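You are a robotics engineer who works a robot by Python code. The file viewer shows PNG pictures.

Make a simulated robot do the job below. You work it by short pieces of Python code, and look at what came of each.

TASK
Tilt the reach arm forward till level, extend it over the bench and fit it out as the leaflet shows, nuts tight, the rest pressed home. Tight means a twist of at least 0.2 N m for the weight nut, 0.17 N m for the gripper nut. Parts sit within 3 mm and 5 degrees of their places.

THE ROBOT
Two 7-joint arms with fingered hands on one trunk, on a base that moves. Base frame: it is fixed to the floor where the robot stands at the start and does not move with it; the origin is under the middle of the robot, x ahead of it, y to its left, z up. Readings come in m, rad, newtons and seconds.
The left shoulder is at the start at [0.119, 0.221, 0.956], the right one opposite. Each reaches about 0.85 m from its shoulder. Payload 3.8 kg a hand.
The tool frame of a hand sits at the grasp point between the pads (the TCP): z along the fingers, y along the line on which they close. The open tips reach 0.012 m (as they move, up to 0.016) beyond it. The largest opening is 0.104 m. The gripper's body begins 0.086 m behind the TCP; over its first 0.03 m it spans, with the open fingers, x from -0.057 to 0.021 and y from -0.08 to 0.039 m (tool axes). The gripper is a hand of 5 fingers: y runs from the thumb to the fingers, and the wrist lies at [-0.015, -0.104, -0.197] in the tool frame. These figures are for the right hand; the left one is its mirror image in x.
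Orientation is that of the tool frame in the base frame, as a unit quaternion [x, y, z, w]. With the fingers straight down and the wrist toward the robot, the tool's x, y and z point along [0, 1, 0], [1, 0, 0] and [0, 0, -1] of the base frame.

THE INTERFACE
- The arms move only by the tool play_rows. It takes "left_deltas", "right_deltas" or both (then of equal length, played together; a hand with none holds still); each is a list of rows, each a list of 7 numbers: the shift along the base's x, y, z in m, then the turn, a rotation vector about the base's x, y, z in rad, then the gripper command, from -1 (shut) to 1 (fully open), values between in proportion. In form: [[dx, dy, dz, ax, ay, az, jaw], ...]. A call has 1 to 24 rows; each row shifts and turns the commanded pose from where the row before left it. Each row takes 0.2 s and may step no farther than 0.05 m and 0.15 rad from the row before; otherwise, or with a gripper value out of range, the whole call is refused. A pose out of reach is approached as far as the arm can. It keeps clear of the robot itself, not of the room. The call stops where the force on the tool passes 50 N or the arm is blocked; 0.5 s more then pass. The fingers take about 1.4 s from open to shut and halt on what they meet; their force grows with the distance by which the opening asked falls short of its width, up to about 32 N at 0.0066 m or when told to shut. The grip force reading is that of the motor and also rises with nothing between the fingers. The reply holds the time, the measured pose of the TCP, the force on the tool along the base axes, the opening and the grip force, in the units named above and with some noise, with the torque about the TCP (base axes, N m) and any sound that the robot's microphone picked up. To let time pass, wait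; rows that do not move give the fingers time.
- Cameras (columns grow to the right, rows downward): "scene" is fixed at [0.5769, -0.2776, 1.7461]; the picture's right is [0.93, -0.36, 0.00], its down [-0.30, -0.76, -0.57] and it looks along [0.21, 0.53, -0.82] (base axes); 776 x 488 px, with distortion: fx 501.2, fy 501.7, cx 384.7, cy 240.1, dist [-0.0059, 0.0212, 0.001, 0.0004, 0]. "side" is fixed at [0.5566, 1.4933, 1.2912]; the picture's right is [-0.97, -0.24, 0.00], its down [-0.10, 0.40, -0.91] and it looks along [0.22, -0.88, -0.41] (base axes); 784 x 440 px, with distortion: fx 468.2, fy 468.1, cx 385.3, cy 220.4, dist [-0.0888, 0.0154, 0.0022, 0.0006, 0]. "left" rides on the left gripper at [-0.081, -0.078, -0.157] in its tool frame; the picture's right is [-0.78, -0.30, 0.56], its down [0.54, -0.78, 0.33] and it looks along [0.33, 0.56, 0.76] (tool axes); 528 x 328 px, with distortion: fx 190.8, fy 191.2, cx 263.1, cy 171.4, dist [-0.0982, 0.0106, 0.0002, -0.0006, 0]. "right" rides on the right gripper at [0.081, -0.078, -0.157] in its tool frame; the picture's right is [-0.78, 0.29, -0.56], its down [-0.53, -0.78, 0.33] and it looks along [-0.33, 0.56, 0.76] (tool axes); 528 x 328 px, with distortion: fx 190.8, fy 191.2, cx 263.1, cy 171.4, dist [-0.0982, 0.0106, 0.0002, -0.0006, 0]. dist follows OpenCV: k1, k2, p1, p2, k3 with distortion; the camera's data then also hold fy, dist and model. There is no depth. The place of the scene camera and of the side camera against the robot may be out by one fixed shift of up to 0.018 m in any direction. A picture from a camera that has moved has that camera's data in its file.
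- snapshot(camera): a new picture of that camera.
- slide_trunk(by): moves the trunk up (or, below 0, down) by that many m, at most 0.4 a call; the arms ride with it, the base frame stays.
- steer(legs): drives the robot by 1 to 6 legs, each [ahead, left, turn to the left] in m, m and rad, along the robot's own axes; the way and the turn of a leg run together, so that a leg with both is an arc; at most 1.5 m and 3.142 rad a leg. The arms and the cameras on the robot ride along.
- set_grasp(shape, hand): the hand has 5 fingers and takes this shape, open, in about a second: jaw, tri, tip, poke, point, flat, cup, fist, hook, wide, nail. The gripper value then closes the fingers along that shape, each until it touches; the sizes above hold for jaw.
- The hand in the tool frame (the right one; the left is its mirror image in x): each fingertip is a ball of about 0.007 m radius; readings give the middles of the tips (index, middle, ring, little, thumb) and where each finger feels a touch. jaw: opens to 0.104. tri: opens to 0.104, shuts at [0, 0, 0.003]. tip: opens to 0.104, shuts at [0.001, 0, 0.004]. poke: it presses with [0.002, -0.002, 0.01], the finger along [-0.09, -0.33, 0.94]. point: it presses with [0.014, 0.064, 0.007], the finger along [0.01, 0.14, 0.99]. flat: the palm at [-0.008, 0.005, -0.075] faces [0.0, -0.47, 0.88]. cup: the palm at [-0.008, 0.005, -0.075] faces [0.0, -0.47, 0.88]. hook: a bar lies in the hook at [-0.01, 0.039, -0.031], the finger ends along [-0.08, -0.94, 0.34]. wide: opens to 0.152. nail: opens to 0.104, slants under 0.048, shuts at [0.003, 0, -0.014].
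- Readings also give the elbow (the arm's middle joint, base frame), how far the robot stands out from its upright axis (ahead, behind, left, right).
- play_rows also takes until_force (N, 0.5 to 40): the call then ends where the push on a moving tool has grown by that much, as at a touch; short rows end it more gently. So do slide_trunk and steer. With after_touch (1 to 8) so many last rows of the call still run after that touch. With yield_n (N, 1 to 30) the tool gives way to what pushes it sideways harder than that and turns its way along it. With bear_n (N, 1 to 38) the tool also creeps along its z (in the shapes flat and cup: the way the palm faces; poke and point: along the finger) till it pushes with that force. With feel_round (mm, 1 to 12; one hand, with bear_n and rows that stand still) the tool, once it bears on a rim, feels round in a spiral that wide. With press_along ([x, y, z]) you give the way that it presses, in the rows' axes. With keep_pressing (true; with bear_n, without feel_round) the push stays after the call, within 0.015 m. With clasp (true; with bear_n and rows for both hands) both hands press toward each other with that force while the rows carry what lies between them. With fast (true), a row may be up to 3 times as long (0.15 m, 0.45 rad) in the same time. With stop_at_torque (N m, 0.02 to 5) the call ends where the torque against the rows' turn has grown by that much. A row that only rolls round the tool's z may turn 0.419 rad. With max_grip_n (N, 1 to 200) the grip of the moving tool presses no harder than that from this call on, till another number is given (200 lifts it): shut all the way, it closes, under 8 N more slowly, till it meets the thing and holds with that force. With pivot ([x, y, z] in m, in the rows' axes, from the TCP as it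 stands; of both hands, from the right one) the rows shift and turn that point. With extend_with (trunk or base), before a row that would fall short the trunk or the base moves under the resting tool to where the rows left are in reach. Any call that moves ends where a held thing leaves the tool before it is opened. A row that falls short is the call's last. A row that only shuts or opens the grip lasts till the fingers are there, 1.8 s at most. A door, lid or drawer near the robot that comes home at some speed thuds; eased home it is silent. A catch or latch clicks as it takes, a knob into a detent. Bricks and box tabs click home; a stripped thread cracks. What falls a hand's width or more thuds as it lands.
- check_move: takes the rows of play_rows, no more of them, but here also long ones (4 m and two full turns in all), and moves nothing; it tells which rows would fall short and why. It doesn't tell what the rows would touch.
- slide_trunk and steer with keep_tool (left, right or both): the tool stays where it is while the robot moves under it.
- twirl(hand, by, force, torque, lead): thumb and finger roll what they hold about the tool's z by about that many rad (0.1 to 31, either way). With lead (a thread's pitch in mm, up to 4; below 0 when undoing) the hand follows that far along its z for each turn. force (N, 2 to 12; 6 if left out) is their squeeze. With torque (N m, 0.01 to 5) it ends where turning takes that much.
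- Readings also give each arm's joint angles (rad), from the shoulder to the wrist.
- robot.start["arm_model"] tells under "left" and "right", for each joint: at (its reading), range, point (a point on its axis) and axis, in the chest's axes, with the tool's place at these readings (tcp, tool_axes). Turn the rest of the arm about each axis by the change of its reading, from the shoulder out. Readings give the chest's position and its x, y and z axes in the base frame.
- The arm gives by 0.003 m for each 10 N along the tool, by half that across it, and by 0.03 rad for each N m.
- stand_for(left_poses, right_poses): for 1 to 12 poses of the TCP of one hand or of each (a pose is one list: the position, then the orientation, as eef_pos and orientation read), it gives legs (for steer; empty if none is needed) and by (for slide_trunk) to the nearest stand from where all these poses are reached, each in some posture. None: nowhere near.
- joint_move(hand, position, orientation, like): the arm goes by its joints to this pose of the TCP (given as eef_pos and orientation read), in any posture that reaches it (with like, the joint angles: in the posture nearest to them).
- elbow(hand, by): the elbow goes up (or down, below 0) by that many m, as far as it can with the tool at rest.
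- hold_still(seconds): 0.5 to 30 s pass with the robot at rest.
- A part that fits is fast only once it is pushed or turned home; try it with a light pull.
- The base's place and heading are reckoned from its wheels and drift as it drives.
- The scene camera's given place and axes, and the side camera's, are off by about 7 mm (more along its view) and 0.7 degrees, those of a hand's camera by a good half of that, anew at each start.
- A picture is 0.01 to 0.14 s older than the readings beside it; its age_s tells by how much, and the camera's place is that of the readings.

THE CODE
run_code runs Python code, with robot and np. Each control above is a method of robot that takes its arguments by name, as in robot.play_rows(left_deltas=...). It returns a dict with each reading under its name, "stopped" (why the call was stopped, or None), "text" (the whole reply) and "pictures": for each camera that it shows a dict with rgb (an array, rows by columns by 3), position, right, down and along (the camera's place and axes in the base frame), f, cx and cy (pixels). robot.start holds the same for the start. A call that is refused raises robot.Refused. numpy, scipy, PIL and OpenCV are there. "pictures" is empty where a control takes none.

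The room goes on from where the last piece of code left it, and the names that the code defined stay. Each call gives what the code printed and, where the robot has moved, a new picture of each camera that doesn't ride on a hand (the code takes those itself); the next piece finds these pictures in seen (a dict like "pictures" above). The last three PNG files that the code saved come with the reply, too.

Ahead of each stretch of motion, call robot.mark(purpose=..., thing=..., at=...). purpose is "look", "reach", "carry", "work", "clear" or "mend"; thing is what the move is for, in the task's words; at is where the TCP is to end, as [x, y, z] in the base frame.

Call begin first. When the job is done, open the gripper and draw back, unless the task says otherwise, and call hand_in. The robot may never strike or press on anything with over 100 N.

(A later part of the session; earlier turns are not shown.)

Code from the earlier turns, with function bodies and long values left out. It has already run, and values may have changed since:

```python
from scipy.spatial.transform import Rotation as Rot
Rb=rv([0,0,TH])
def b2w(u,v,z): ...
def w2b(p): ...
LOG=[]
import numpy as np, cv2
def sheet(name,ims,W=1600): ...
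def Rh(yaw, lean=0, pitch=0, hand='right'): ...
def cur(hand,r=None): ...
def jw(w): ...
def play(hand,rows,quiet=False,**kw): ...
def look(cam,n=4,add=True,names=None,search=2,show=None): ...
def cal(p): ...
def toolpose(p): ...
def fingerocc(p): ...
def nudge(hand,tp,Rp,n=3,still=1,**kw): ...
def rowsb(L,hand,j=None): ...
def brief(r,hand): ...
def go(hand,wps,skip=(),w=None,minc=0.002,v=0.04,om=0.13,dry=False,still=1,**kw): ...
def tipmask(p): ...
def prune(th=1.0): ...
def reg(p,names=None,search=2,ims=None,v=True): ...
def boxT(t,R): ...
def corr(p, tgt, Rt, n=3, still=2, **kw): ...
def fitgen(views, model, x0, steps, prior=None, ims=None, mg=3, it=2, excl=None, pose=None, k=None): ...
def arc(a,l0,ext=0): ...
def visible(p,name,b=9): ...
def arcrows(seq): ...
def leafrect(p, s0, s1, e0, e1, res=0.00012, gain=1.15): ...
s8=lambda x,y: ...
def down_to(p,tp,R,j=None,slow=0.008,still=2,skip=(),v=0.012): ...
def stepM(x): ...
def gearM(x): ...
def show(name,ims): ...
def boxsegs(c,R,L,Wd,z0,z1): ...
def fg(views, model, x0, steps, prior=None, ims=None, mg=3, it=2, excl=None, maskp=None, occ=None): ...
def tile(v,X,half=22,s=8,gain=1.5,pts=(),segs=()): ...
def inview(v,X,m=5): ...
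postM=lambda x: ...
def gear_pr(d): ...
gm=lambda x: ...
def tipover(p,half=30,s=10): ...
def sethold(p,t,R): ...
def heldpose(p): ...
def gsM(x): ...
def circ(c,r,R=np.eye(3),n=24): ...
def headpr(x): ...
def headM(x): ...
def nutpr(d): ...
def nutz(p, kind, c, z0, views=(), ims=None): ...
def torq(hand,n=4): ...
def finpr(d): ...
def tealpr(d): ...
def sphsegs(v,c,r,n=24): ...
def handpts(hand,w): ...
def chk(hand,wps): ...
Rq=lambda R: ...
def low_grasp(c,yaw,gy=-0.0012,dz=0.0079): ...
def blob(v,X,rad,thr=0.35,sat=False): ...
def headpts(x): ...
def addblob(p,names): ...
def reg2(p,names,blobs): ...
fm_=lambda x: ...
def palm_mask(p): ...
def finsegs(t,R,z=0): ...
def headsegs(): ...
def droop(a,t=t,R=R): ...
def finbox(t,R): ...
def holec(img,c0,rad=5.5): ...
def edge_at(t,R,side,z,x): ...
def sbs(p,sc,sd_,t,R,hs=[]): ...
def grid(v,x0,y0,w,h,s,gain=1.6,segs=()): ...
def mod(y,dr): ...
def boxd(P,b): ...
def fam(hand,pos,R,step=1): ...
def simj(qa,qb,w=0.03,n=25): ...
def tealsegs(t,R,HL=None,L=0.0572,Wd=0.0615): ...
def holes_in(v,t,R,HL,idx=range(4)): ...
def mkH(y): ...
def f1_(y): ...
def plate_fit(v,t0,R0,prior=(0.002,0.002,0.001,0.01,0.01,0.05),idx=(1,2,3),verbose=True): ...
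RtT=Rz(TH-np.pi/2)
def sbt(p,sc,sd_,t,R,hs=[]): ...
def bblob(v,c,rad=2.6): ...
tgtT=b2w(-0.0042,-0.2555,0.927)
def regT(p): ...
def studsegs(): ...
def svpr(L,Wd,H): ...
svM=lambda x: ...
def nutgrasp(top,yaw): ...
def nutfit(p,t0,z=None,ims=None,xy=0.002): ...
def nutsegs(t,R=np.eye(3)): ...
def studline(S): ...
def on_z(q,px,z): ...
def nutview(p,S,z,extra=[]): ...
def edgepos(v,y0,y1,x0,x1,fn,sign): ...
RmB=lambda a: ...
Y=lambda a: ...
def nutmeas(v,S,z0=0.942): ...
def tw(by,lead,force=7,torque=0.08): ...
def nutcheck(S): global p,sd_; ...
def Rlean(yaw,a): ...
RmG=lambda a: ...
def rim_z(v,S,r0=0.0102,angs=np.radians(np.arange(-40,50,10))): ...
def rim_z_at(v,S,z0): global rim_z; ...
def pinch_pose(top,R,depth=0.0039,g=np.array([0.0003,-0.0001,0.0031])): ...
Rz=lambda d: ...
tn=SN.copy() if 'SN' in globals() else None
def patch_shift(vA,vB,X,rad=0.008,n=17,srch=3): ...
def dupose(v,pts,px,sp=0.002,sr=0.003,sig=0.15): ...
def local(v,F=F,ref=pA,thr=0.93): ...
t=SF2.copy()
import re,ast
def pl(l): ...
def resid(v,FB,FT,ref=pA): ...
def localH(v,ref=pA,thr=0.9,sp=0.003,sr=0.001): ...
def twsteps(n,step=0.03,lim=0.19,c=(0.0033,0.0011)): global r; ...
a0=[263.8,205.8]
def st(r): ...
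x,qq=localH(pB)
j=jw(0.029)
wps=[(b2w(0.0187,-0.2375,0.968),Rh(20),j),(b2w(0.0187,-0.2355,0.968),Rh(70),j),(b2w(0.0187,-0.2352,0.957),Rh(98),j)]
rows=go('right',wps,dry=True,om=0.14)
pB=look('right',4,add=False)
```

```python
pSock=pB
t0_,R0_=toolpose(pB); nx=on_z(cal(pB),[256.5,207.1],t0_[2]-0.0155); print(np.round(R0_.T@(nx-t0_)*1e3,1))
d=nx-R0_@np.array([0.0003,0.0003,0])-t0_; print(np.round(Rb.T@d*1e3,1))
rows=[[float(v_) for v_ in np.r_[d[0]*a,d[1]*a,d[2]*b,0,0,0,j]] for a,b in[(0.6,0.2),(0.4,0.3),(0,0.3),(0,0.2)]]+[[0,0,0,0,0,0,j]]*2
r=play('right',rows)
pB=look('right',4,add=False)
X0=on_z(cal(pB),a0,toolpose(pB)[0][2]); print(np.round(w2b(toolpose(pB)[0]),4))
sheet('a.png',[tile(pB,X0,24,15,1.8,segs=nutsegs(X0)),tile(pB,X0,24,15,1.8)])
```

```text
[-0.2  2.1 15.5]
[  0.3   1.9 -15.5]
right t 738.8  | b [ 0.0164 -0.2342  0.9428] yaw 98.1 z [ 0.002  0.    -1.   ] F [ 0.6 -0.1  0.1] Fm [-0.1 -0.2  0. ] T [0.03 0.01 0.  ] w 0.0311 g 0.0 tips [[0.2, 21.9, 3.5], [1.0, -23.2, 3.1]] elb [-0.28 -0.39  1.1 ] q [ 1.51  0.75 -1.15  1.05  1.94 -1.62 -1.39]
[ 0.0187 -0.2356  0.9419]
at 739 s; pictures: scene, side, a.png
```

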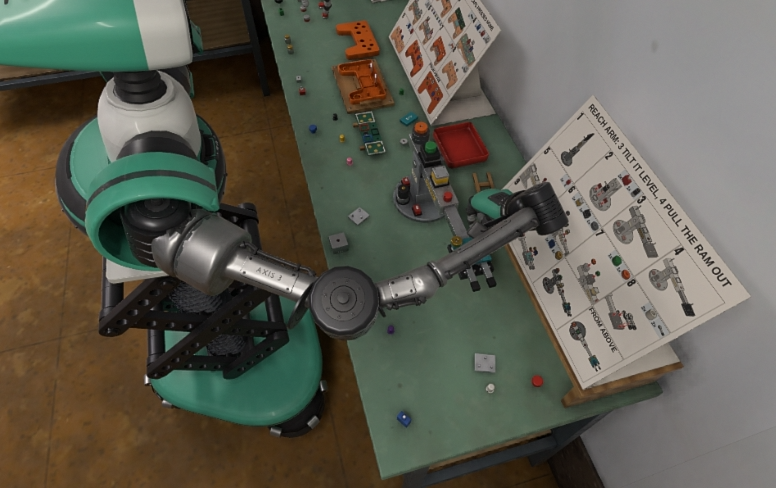

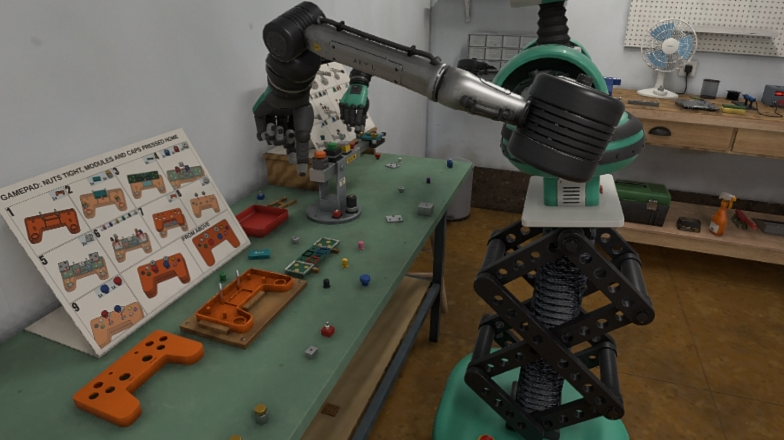

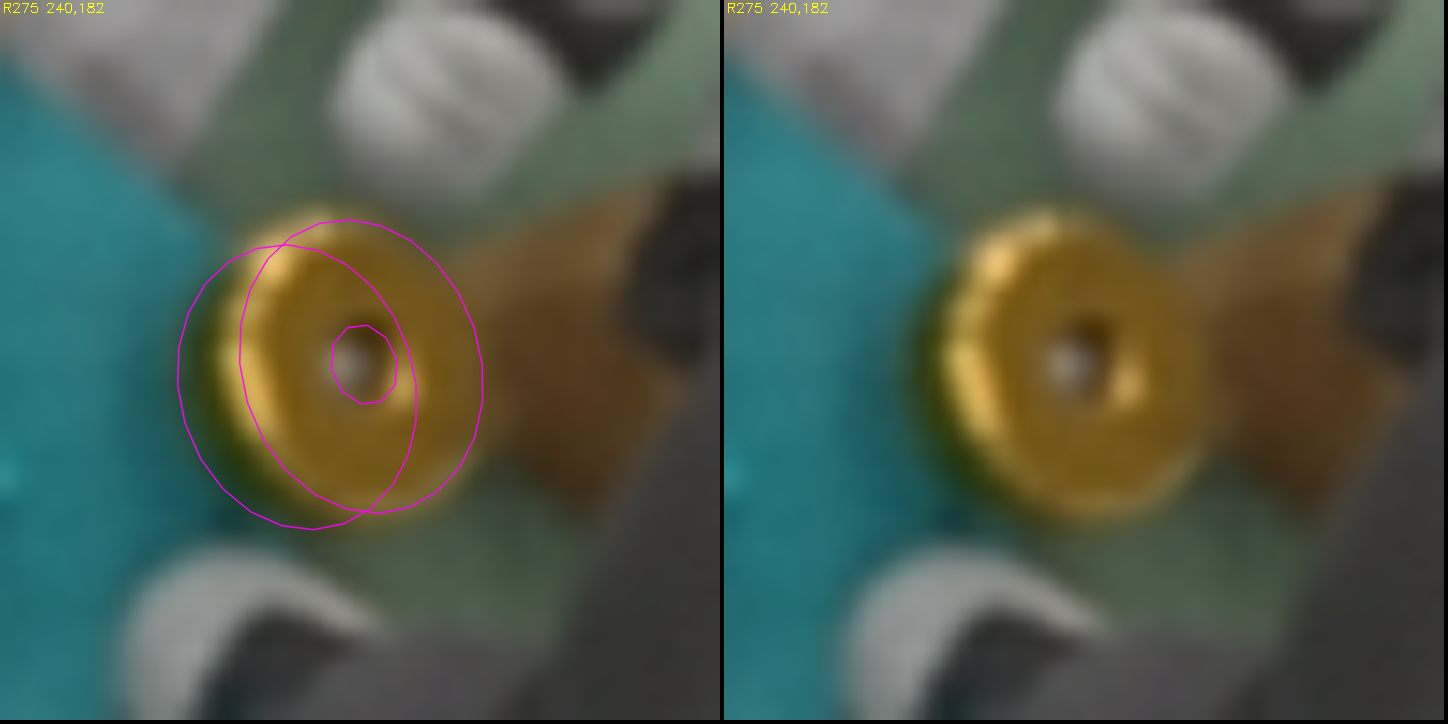

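```python
robot.mark(purpose='work',thing='second brass gripper nut',at=[float(v_) for v_ in cur('right')[0]])
R0_=cur('right')[1]; d=R0_@np.array([-0.0002,0.0007,0.0012])
rows=[[float(d[0]),float(d[1]),float(d[2]),0,0,0,j]]+[[0,0,0,0,0,0,jw(w_)] for w_ in(0.0245,0.0205,0.0168)]+[[0,0,0,0,0,0,jw(0.0168)]]
r=play('right',rows,max_grip_n=200,quiet=True); tips=st(r); print('w',r['right_gripper_width'],jw(0.0168))
```

```text
740.7 [ 0.0182 -0.2336  0.9418] yaw 98.1 Tz 0.04 F [ 0.8 -0.5 -1.1] g 12.7 [[1.4, 13.0, 3.1], [-0.8, -15.6, 2.3]] [[-0.2, 9.0, 2.7], [0.0, -10.6, 2.0]]  
w 0.0176 -0.676923076923077
at 741 s; pictures: scene, side
```

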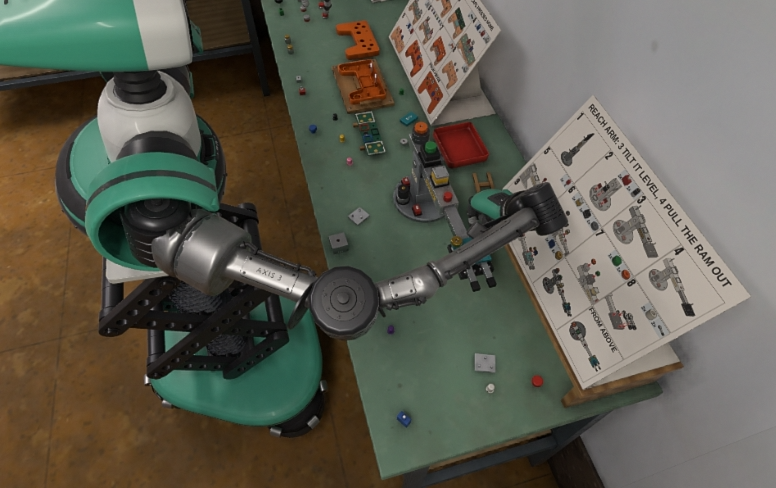

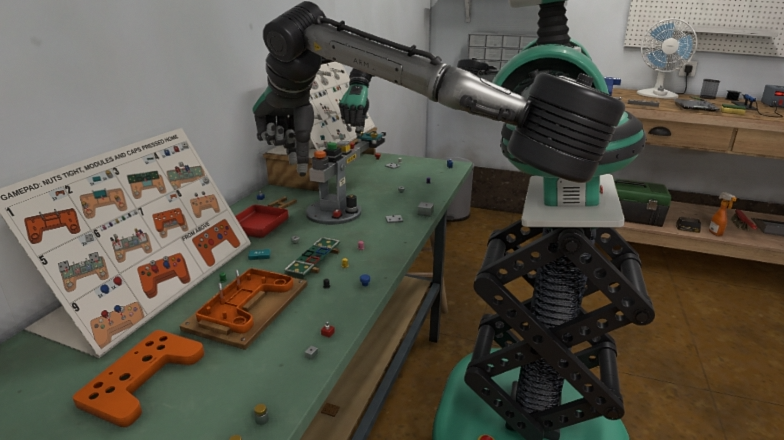

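```python
jq=jw(0.0122)
r=play('right',[[0,0,0,0,0,0,jq]]*2,quiet=True); tips=st(r); print('w',r['right_gripper_width'])
def twsteps(n,step=0.03,lim=0.19):
    global r
    for i in range(n):
        r=play('right',[[0,0,0,0,0,-step,jq],[0,0,0,0,0,0,jq]],quiet=True); tips=st(r)
        Fx=(np.array(r['right_wrist_force'])@cur('right')[1])[0]
        if r['stopped'] or r['right_ft_torque'][2]>lim or tips[4,1]>-12 or abs(tips[4,0])>3.5 or abs(Fx)>3.5: break
if tips[4,1]<-12 and abs(tips[4,0])<3: twsteps(4,0.035,0.16)
```

```text
741.6 [ 0.0179 -0.2336  0.9418] yaw 98.3 Tz 0.07 F [ 0.5  0.4 -0.7] g 25.3 [[1.4, 13.0, 3.1], [-0.8, -15.6, 2.3]] [[0.1, 9.4, 3.2], [-0.3, -10.5, 2.0]]  
w 0.0167
742.2 [ 0.0177 -0.2336  0.9418] yaw 96.2 Tz 0.07 F [-0.8 -2.4 -1.3] g 23.8 [[1.4, 13.0, 3.1], [-0.8, -15.6, 2.3]] [[0.2, 9.2, 2.8], [0.1, -11.0, 2.3]]  
742.6 [ 0.0177 -0.2336  0.9418] yaw 94.4 Tz 0.1 F [ 0.5 -1.2 -1.7] g 23.3 [[1.4, 13.0, 3.1], [-0.8, -15.6, 2.3]] [[0.5, 8.8, 2.4], [-0.4, -11.1, 1.9]]  
743.5 [ 0.0156 -0.2342  0.9405] yaw 92.5 Tz 0.08 F [ 4.5 -2.  -0.4] g 27.5 [[0.8, 11.6, 1.4], [3.5, -14.4, 2.4]] [[-0.4, 9.1, 1.4], [2.8, -9.8, 2.2]]
at 743 s; pictures: scene, side
```

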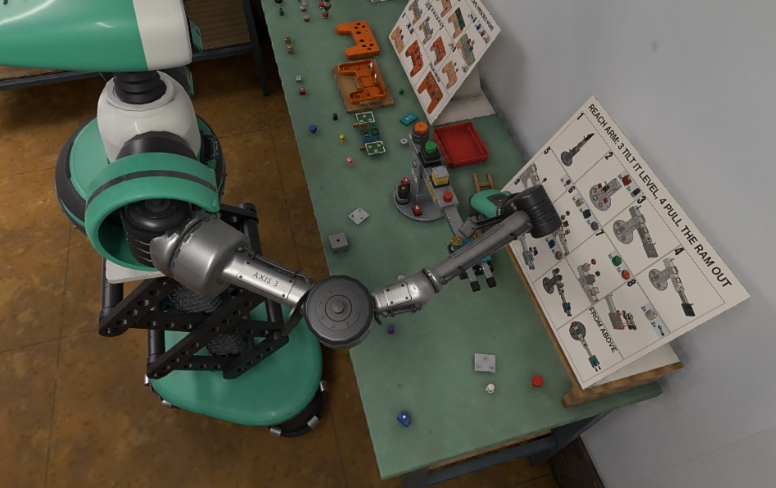

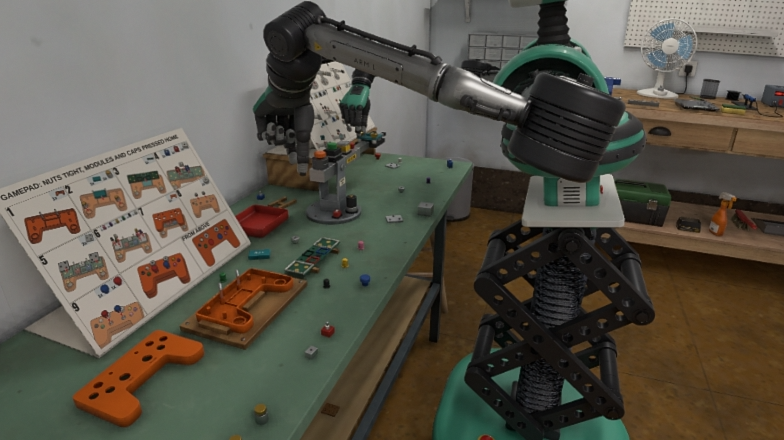

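```python
jo=jw(0.027)
r=play('right',[[0,0,0,0,0,0,jo],[0,0,-0.0006,0,0,0.06,jo],[0,0,0,0,0,0,jo],[0,0,0,0,0,0,jo]],quiet=True); tips=st(r)
pB=look('right',4,add=False)
X0=on_z(cal(pB),a0,toolpose(pB)[0][2]); print(np.round(w2b(toolpose(pB)[0]),4))
sheet('a.png',[tile(pB,X0,24,15,1.8,segs=nutsegs(X0)),tile(pB,X0,24,15,1.8)])
Z=[]
for l in LOG[-120:]:
    d_=pl(l)
    if float(d_['right_finger_force'])<1 and 'right_touch' not in d_: Z.append(ast.literal_eval(d_['right_ft_torque'])[2])
print('zero',len(Z),np.mean(Z),np.std(Z))
```

```text
745.8 [ 0.0172 -0.2333  0.9397] yaw 95.6 Tz -0.02 F [0.2 0.2 0. ] g 0.1 [[0.2, 20.0, 4.3], [-0.6, -22.6, 2.7]] [None, None]  
[ 0.0173 -0.2354  0.9411]
zero 39 0.0017948717948717944 0.020490372332314922
at 746 s; pictures: scene, side, a.png
```

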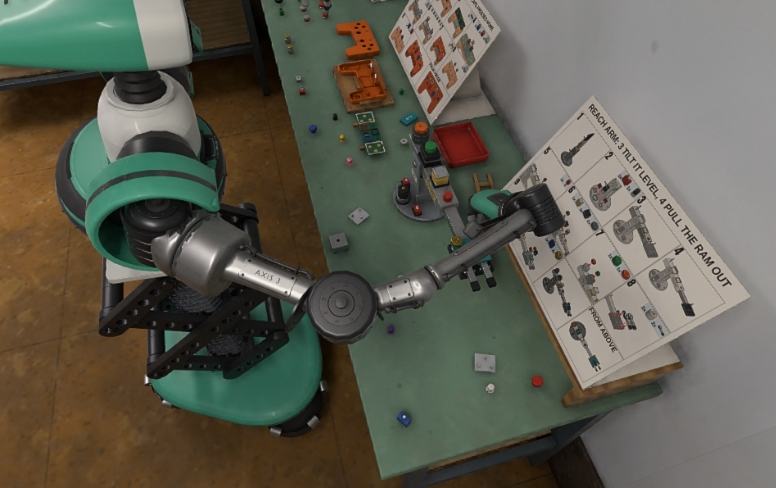

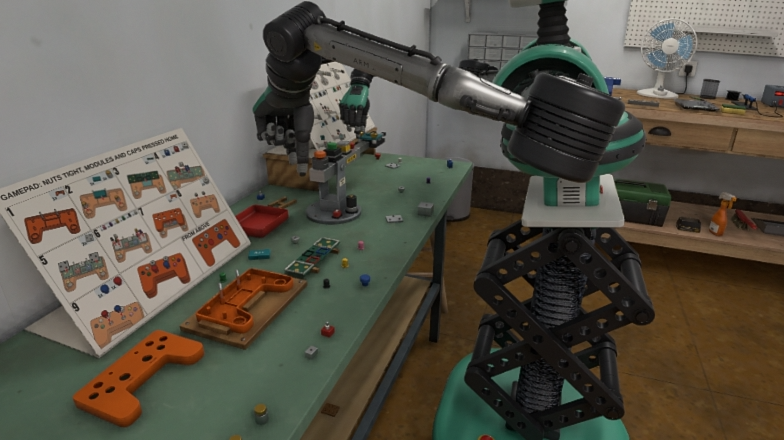

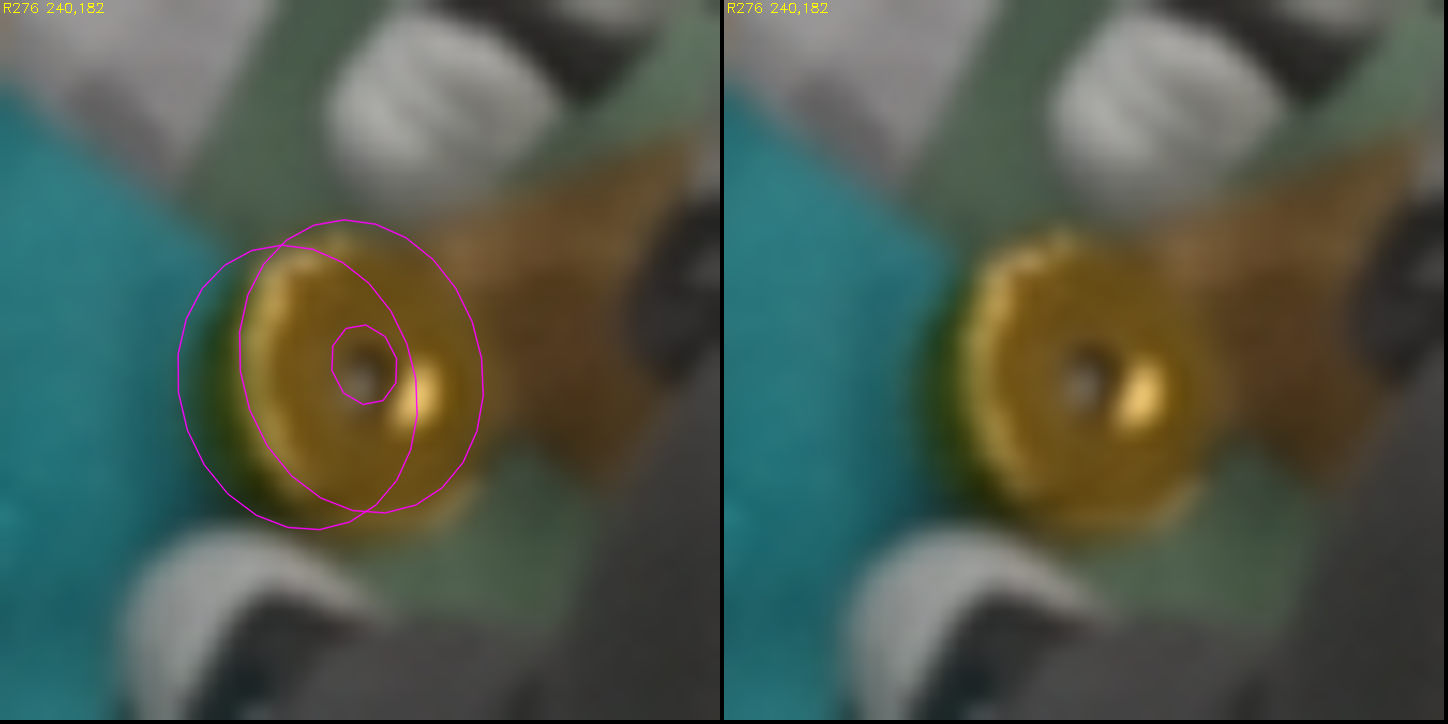

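```python
R0_=cur('right')[1]; d=R0_@np.array([-0.0018,-0.0004,0.0])
r=play('right',[[float(d[0]),float(d[1]),0,0,0,0,jo],[0,0,0,0,0,0,jo]],quiet=True); st(r)
pB=look('right',4,add=False)
X0=on_z(cal(pB),a0,toolpose(pB)[0][2]); print(np.round(w2b(toolpose(pB)[0]),4))
sheet('a.png',[tile(pB,X0,24,15,1.8,segs=nutsegs(X0)),tile(pB,X0,24,15,1.8)])
```

```text
746.3 [ 0.0179 -0.2334  0.9405] yaw 95.5 Tz 0.0 F [-0.4 -0.9  0.2] g 0.1 [[-0.3, 21.0, 3.9], [1.4, -22.3, 2.7]] [None, None]  
[ 0.0187 -0.2351  0.9399]
at 746 s; pictures: scene, side, a.png
```

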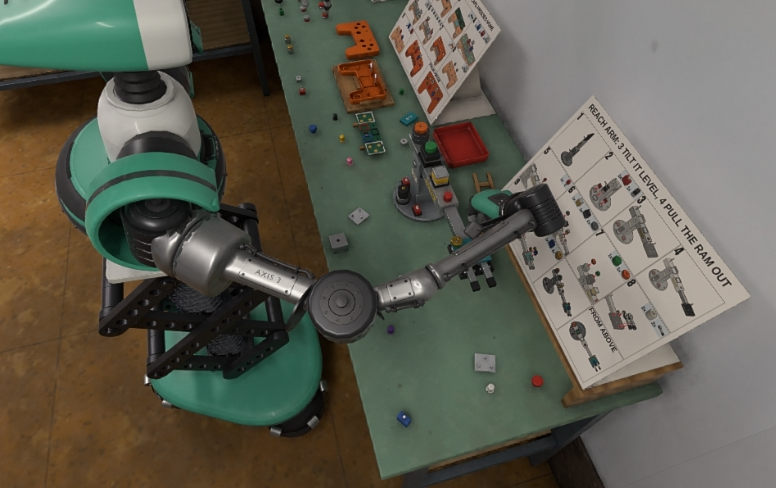

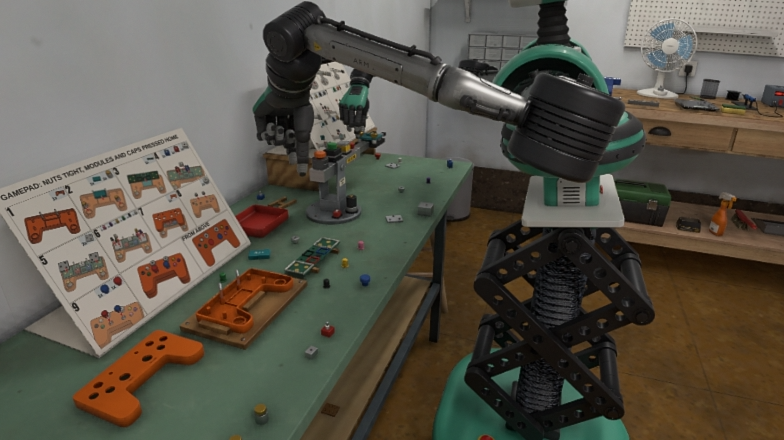

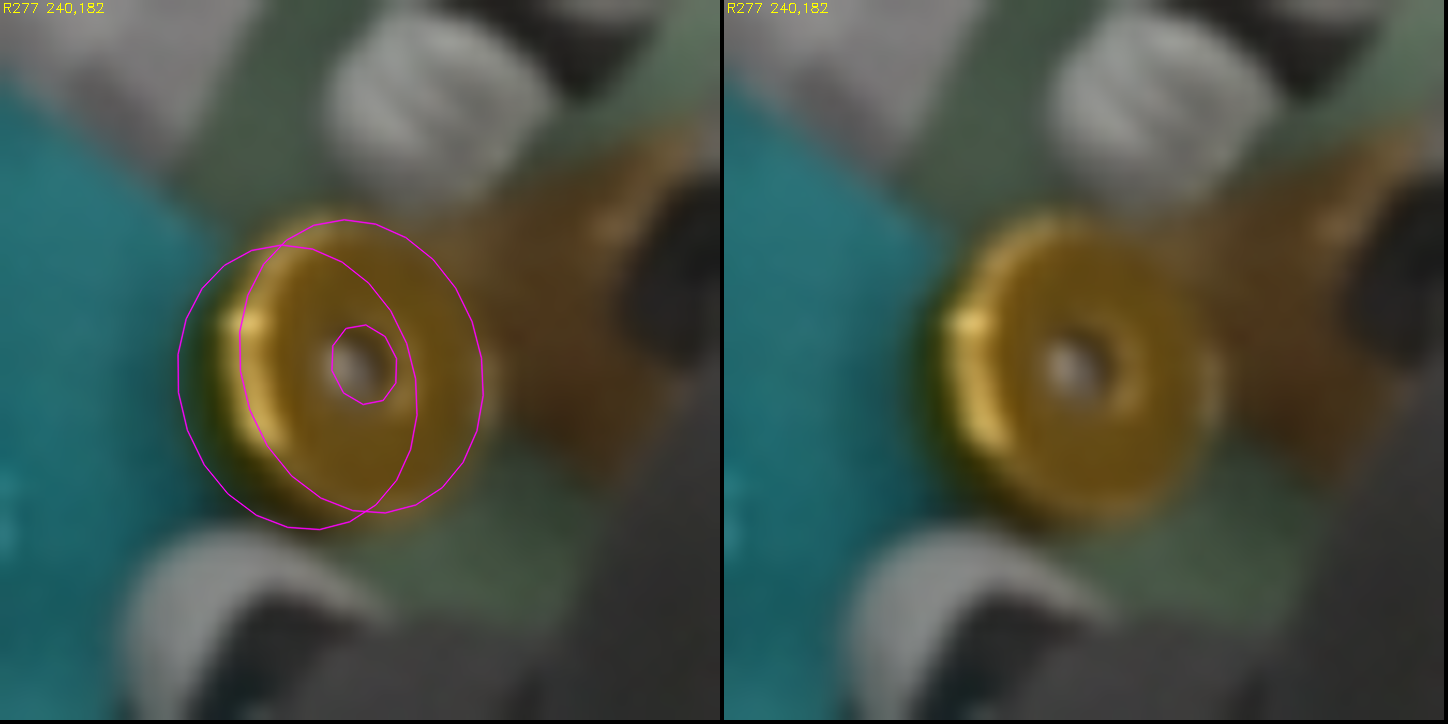

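```python
jq=jw(0.0085)
r=play('right',[[0,0,0,0,0,0,jw(w_)] for w_ in(0.0235,0.0200,0.0165,0.0125,0.0085,0.0085)],quiet=True); tips=st(r); print('w',r['right_gripper_width'])
if tips[4,1]<-12 and abs(tips[4,0])<3: twsteps(4,0.035,0.16)
```

```text
748.1 [ 0.0179 -0.2337  0.9404] yaw 95.5 Tz 0.03 F [0.1 0.1 0.9] g 32.0 [[0.4, 12.2, 2.3], [-0.5, -12.8, 2.1]] [[1.1, 9.1, 3.2], [-0.3, -9.9, 2.3]]  
w 0.0159
748.7 [ 0.0178 -0.2337  0.9403] yaw 93.7 Tz 0.09 F [ 1.3 -0.2  0.2] g 32.1 [[0.4, 12.2, 2.3], [-0.5, -12.8, 2.1]] [[0.8, 9.6, 3.2], [-1.0, -9.8, 2.3]]  
749.3 [ 0.0177 -0.2336  0.9403] yaw 91.6 Tz 0.08 F [ 1.5 -0.8 -0. ] g 31.6 [[1.6, 11.5, 3.3], [-0.5, -12.8, 2.1]] [[1.3, 9.4, 1.8], [-1.1, -11.1, 2.7]]  
749.7 [ 0.018  -0.2336  0.9405] yaw 89.8 Tz 0.1 F [ 1.3  0.7 -0.4] g 32.1 [[1.6, 11.5, 3.3], [-0.5, -12.8, 2.1]] [[1.2, 8.8, 2.9], [-1.1, -11.2, 1.9]]  
750.2 [ 0.0179 -0.2336  0.9403] yaw 88.0 Tz 0.19 F [ 1.5 -0.4 -1. ] g 32.0 [[1.6, 11.5, 3.3], [-1.9, -12.7, 1.7]] [[0.7, 9.2, 3.1], [-0.9, -11.3, 2.5]]
at 750 s; pictures: scene, side
```

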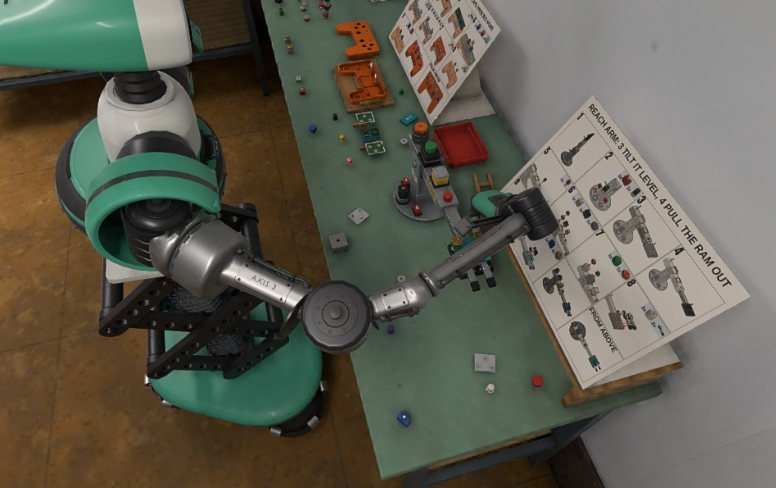

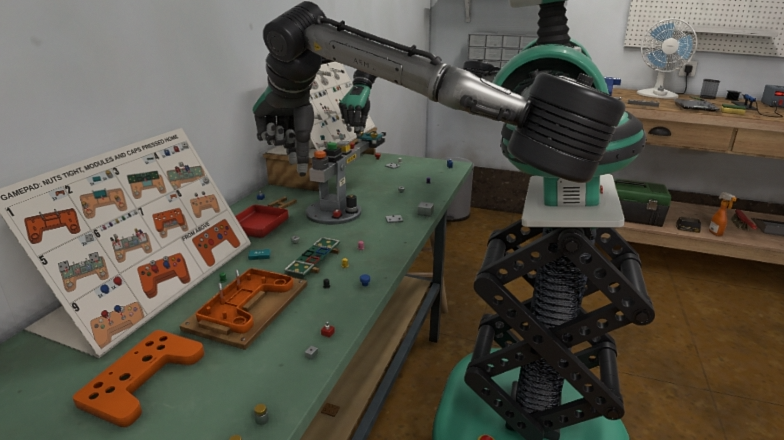

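```python
def okgrip(r):
    tips=np.array(r['right_fingertips'])*1e3; Fx=(np.array(r['right_wrist_force'])@cur('right')[1])[0]
    return not r['stopped'] and tips[4,1]<-11 and tips[4,0]<2.5 and abs(Fx)<4
def meanT(n=2):
    global r
    T=[]
    for i in range(n):
        r=play('right',[[0,0,0,0,0,0,jq]],quiet=True); st(r); T.append(r['right_ft_torque'][2])
        if not okgrip(r): break
    return T
T=meanT(2)+[0.19]; print(np.mean(T))
k=0
while okgrip(r) and np.mean(T)<0.19 and k<3:
    r=play('right',[[0,0,0,0,0,-0.025,jq],[0,0,0,0,0,0,jq]],quiet=True); st(r); k+=1
    if not okgrip(r): break
    T=[r['right_ft_torque'][2]]+meanT(2); print(np.mean(T))
```

```text
750.5 [ 0.0179 -0.2336  0.9403] yaw 88.0 Tz 0.09 F [ 1.8 -0.2 -1. ] g 32.1 [[1.6, 11.5, 3.3], [-1.9, -12.7, 1.7]] [[1.1, 9.5, 2.8], [-1.0, -11.2, 2.0]]  
750.8 [ 0.0179 -0.2336  0.9403] yaw 88.0 Tz 0.15 F [ 1.  -0.   0.4] g 32.1 [[1.6, 11.5, 3.3], [-1.9, -12.7, 1.7]] [[0.3, 8.7, 3.3], [-0.3, -10.8, 2.1]]  
0.14333333333333334
right t 752.1 STOP stopped in row 2 (right hand): the held thing left the tool; the commanded pose is now the | b [ 0.0159 -0.2236  0.9399] yaw 86.5 z [-0.     0.006 -1.   ] F [-2.8  7.4 -0.5]  T [-0.02 -0.01  0.  ] w 0.0101 g 26.5 tips [[2.9, 0.5, 0.1], [12.2, 10.7, -7.5]] elb [-0.29 -0.41  1.09] q [ 1.45  0.83 -1.12  1.21  1.91 -1.48 -1.16]
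   > right_touch: [[0.0041, 0.0033, -0.0032], -, -, -, -]
752.1 [ 0.0159 -0.2236  0.9399] yaw 86.5 Tz 0.0 F [3.3 7.3 0.5] g 26.5 [[2.9, 0.5, 0.1], [12.2, 10.7, -7.5]] [[4.1, 3.3, -3.2], None] stopped in row 2 (right hand): the held thing left the tool; the commanded pose is now the measured one
at 752 s; pictures: scene, side
```

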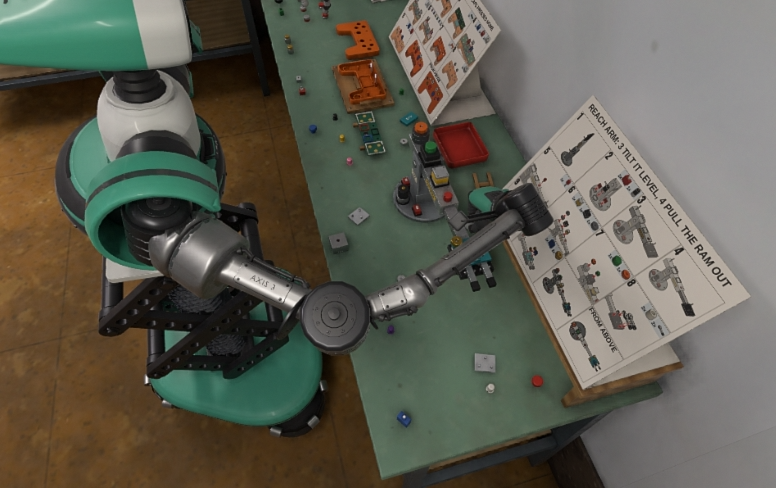

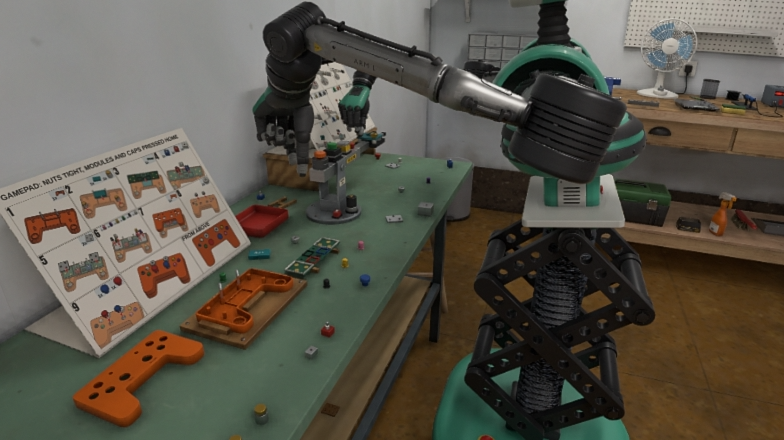

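```python
robot.mark(purpose='mend',thing='second brass gripper nut',at=[float(v_) for v_ in b2w(0.018,-0.2337,0.956)])
j=jw(0.029)
p0,R0=cur('right'); w=Rot.from_matrix(Rh(80.5)@R0.T).as_rotvec()
rows=rowsb([(0,0.001,0.004),(0,0,0.008)],'right',jq)
for a,dz in((0.25,0.004),(0.45,0.001),(0.3,0)): rows.append([float(v_) for v_ in np.r_[Rb@np.array([0.002*a,-0.007*a,dz]),w*a,j]])
rows+=[[0,0,0,0,0,0,j]]*2
r=play('right',rows)
pB=look('right',8,add=False)
sheet('a.png',[tile(pB,t,26,14,1.8,segs=nutsegs(t)),tile(pB,tn,18,20,1.5)])
print(np.round(w2b(toolpose(pB)[0]),4))
```

```text
right t 753.8  | b [ 0.018  -0.2329  0.9559] yaw 80.6 z [-0.004  0.    -1.   ] F [-0.2  1.  -0.8] Fm [ 0.2 -0.  -0. ] T [0.01 0.04 0.01] w 0.0307 g 0.0 tips [[-0.3, 20.7, 3.7], [0.2, -23.4, 2.9]] elb [-0.3  -0.41  1.1 ] q [ 1.47  0.86 -1.1   1.25  1.89 -1.45 -1.05]
[ 0.0196 -0.2338  0.9562]
at 754 s; pictures: scene, side, a.png
```

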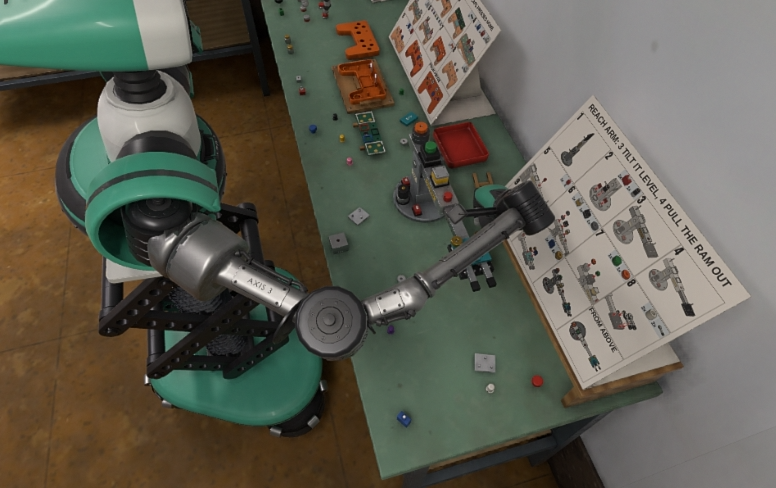

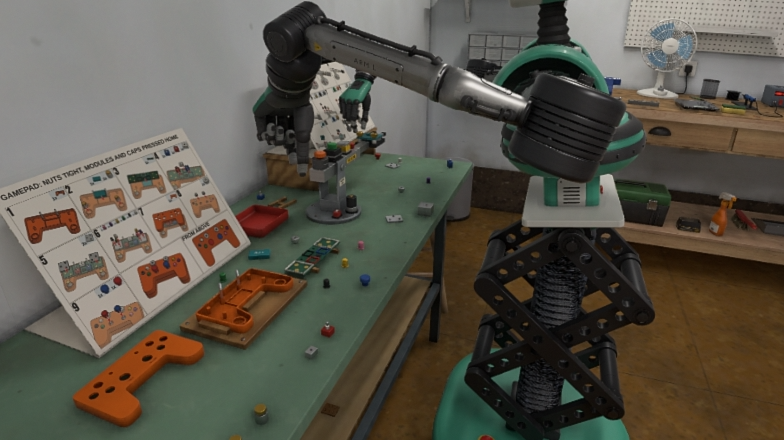

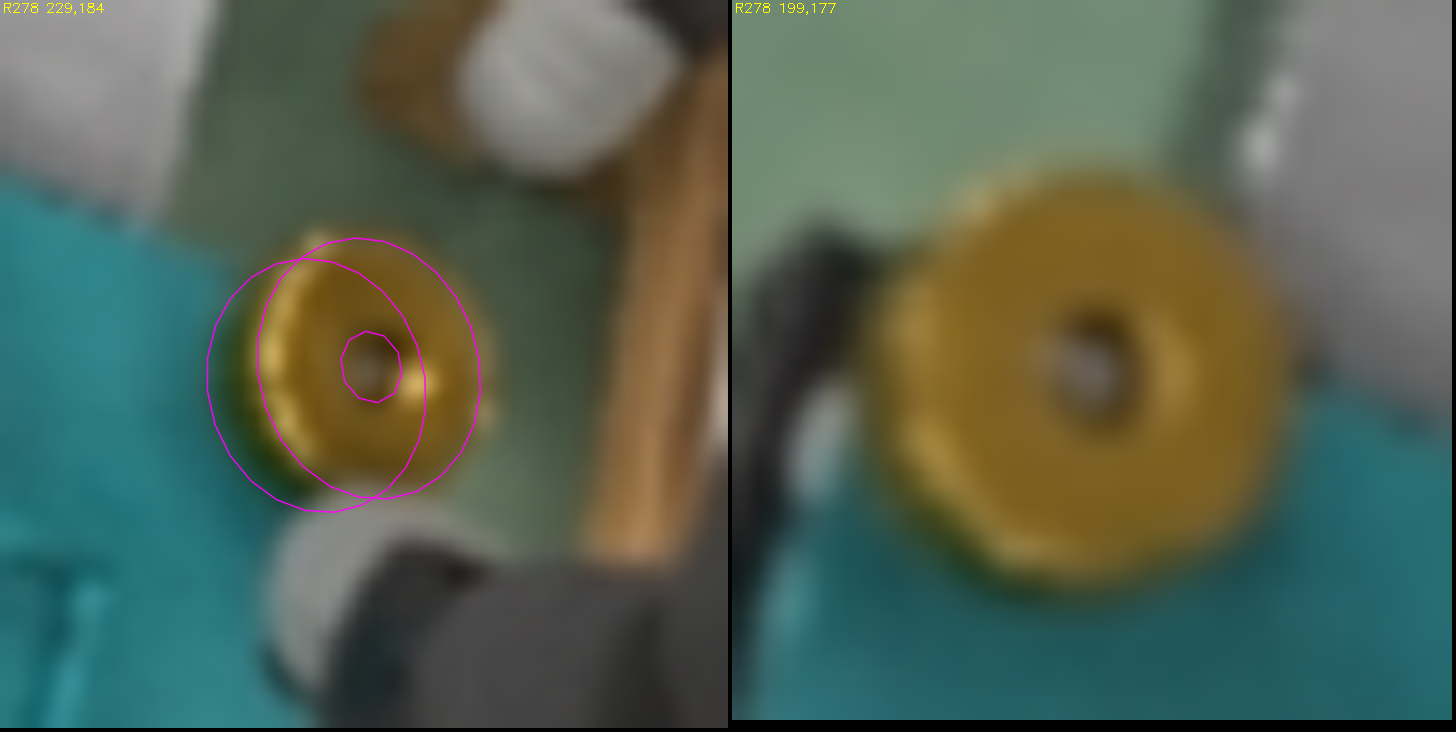

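```python
t0_,R0_=toolpose(pB); nx=on_z(cal(pB),[255.3,209.8],t0_[2]-0.0152); print(np.round(R0_.T@(nx-t0_)*1e3,1))
d=nx-R0_@np.array([0.0005,-0.0002,0])-t0_; d[2]=-0.0150; print(np.round(Rb.T@d*1e3,1))
rows=[[float(v_) for v_ in np.r_[d[0]*a,d[1]*a,d[2]*b,0,0,0,j]] for a,b in[(0.6,0.2),(0.4,0.3),(0,0.3),(0,0.2)]]+[[0,0,0,0,0,0,j]]*2
r=play('right',rows)
pB=look('right',4,add=False)
X0=on_z(cal(pB),a0,toolpose(pB)[0][2]); print(np.round(w2b(toolpose(pB)[0]),4))
sheet('a.png',[tile(pB,X0,24,15,1.8,segs=nutsegs(X0)),tile(pB,X0,24,15,1.8)])
```

```text
[ 0.2 -1.5 15.2]
[ -0.   -1.3 -15. ]
right t 755.1  | b [ 0.019  -0.2358  0.9414] yaw 80.6 z [-0.004  0.    -1.   ] F [ 0.4  0.  -0.6] Fm [-0.4  0.2 -0. ] T [0.01 0.02 0.02] w 0.0307 g 0.0 tips [[-0.3, 20.7, 3.7], [0.2, -23.4, 2.9]] elb [-0.3  -0.42  1.09] q [ 1.44  0.86 -1.1   1.24  1.88 -1.43 -1.07]
[ 0.0206 -0.2352  0.9411]
at 755 s; pictures: scene, side, a.png
```

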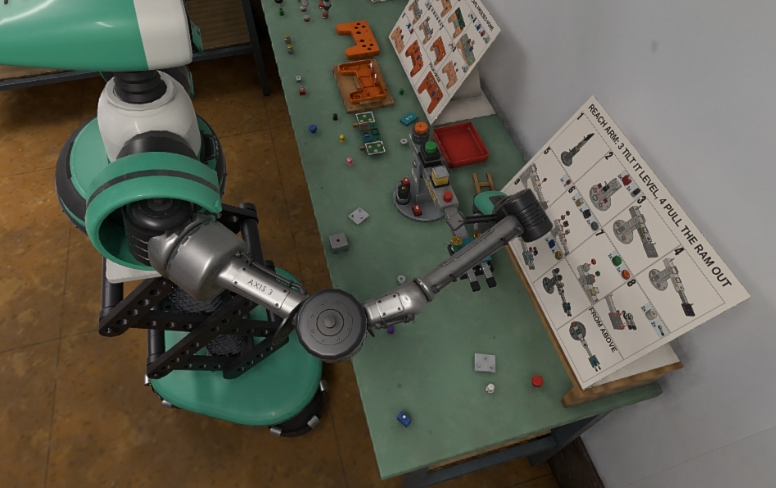

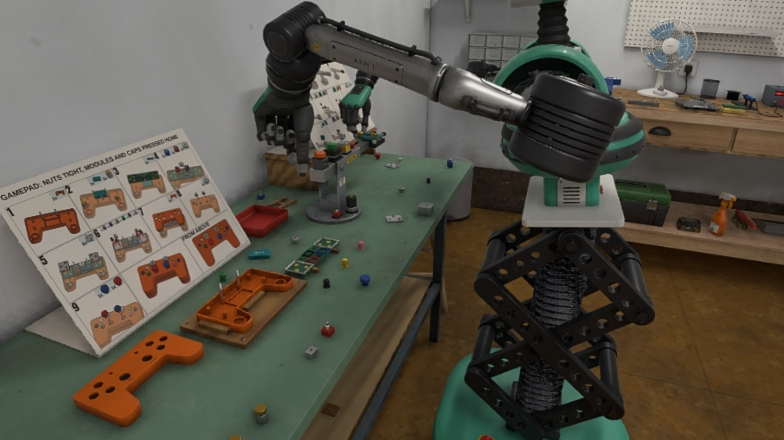

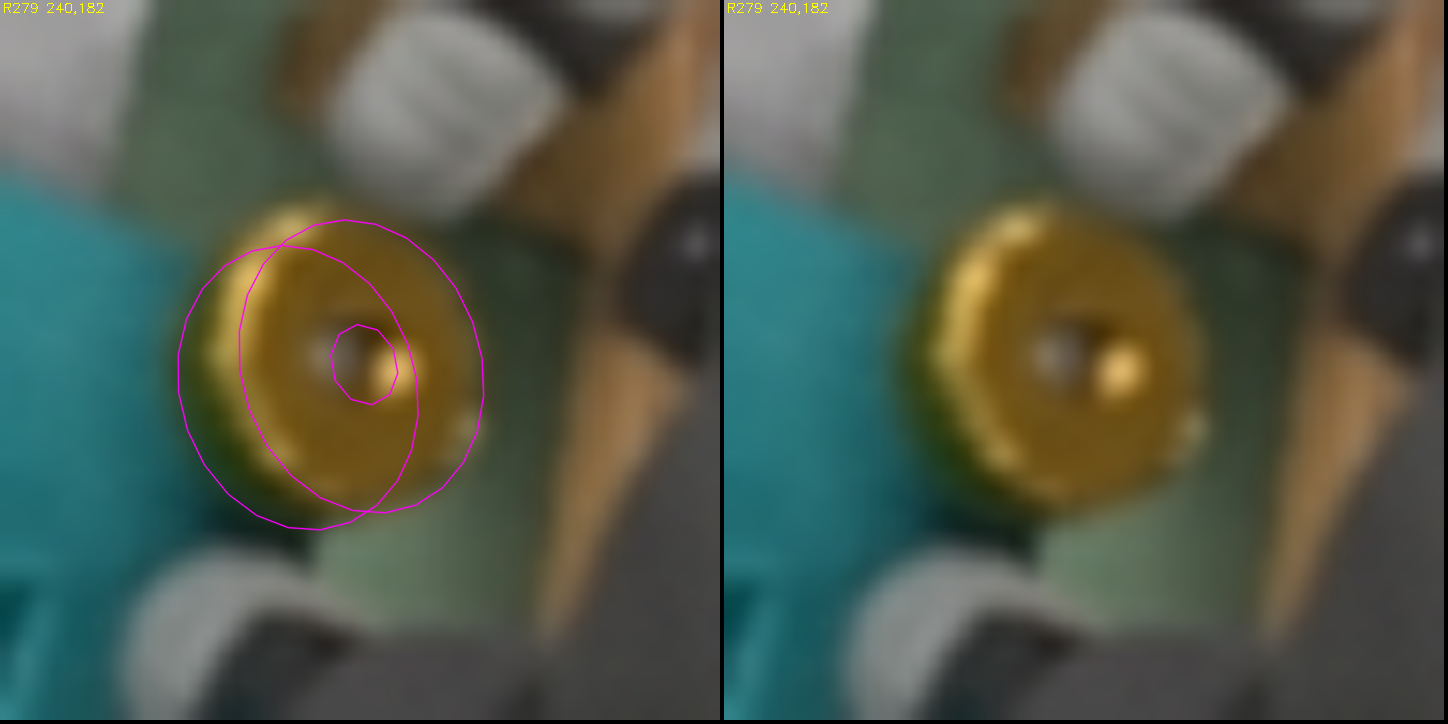

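```python
robot.mark(purpose='work',thing='second brass gripper nut',at=[float(v_) for v_ in cur('right')[0]])
R0_=cur('right')[1]; d=R0_@np.array([0.0002,0.0010,0.0])
jq=jw(0.0085)
rows=[[0,0,0,0,0,0,jw(w_)] for w_ in(0.0245,0.0205,0.0165,0.0125,0.0085)]+[[float(d[0]),float(d[1]),0,0,0,0,jq],[0,0,0,0,0,0,jq]]
r=play('right',rows,quiet=True); tips=st(r); print('w',r['right_gripper_width'])
HT=[]
def step(a):
    global r
    r=play('right',[[0,0,0,0,0,-a,jq],[0,0,0,0,0,0,jq]],quiet=True); st(r); HT.append(r['right_ft_torque'][2])
def okgrip(r):
    tips=np.array(r['right_fingertips'])*1e3; Fx=(np.array(r['right_wrist_force'])@cur('right')[1])[0]
    return not r['stopped'] and tips[4,1]<-11 and -4.5<tips[4,0]<2.5 and abs(Fx)<4.5
for a in(0.05,0.045,0.04):
    if okgrip(r): step(a)
```

```text
756.9 [ 0.0189 -0.2357  0.9412] yaw 80.3 Tz -0.02 F [-1.9 -2.3 -1.6] g 32.1 [[1.9, 13.3, 1.3], [0.1, -14.5, 2.3]] [[0.4, 11.0, 2.8], [0.4, -9.4, 2.3]]  
w 0.0187
757.5 [ 0.0189 -0.2356  0.9412] yaw 77.9 Tz 0.02 F [-0.4 -2.6 -0.4] g 31.9 [[1.9, 13.3, 1.3], [0.1, -14.5, 2.3]] [[0.5, 9.1, 1.5], [0.2, -9.9, 2.1]]  
758.1 [ 0.0186 -0.2355  0.9412] yaw 75.3 Tz 0.0 F [ 0.  -3.9 -0.9] g 32.0 [[1.9, 13.3, 1.3], [-0.4, -14.1, 1.5]] [[1.2, 9.2, 2.4], [-1.5, -9.7, 1.8]]  
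758.7 [ 0.0186 -0.2355  0.9415] yaw 72.9 Tz 0.01 F [ 1.  -3.   0.4] g 31.9 [[2.7, 12.9, 2.2], [-0.4, -14.1, 1.5]] [[1.3, 9.2, 2.5], [-0.4, -9.9, 1.3]]
at 759 s; pictures: scene, side
```

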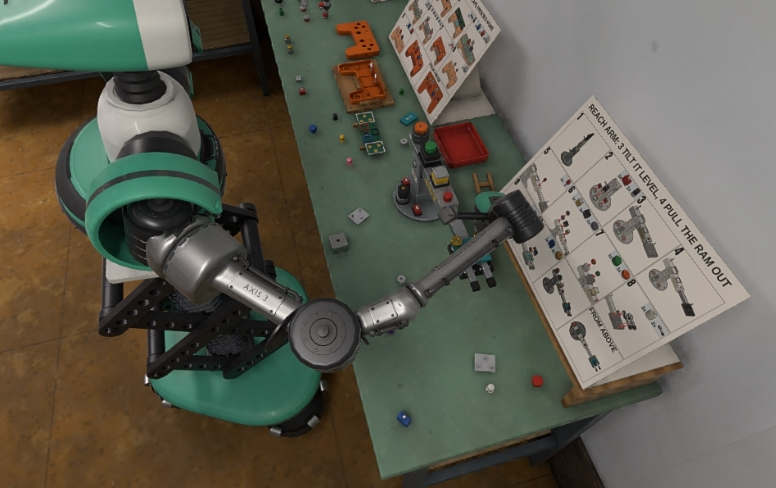

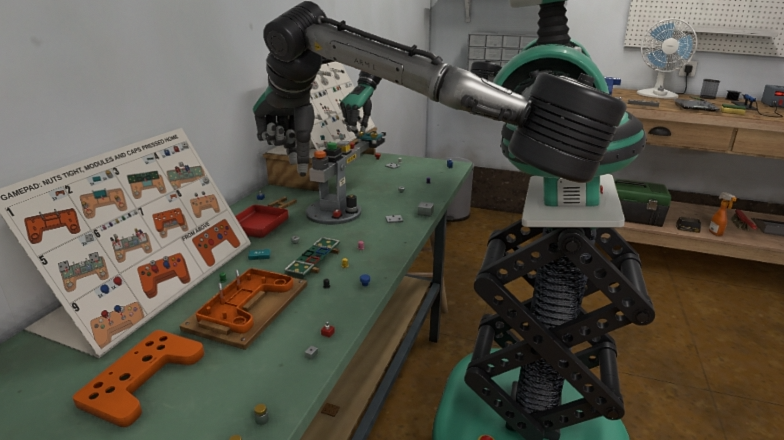

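```python
for i in range(8):
    if not okgrip(r) or np.mean(HT[-2:])>0.09: break
    step(0.06)
```

```text
759.4 [ 0.0181 -0.2346  0.9404] yaw 69.6 Tz 0.08 F [ 1.3 -4.3 -0.6] g 31.8 [[2.1, 11.3, 3.1], [-2.1, -14.8, 2.5]] [[1.4, 9.4, 1.6], [-1.5, -9.4, 1.8]]  
760.0 [ 0.0179 -0.2344  0.9406] yaw 66.1 Tz 0.1 F [ 0.3 -3.2 -0.2] g 31.8 [[2.1, 11.3, 3.1], [-2.5, -15.7, 1.4]] [[1.1, 8.8, 1.4], [-1.4, -10.2, 0.8]]  
760.7 [ 0.0176 -0.2343  0.9405] yaw 62.6 Tz 0.14 F [-0.6 -2.9 -1.1] g 31.9 [[2.1, 11.3, 3.1], [-3.2, -14.3, 1.0]] [[1.6, 8.9, 2.2], [-2.1, -9.4, 1.0]]
at 761 s; pictures: scene, side
```

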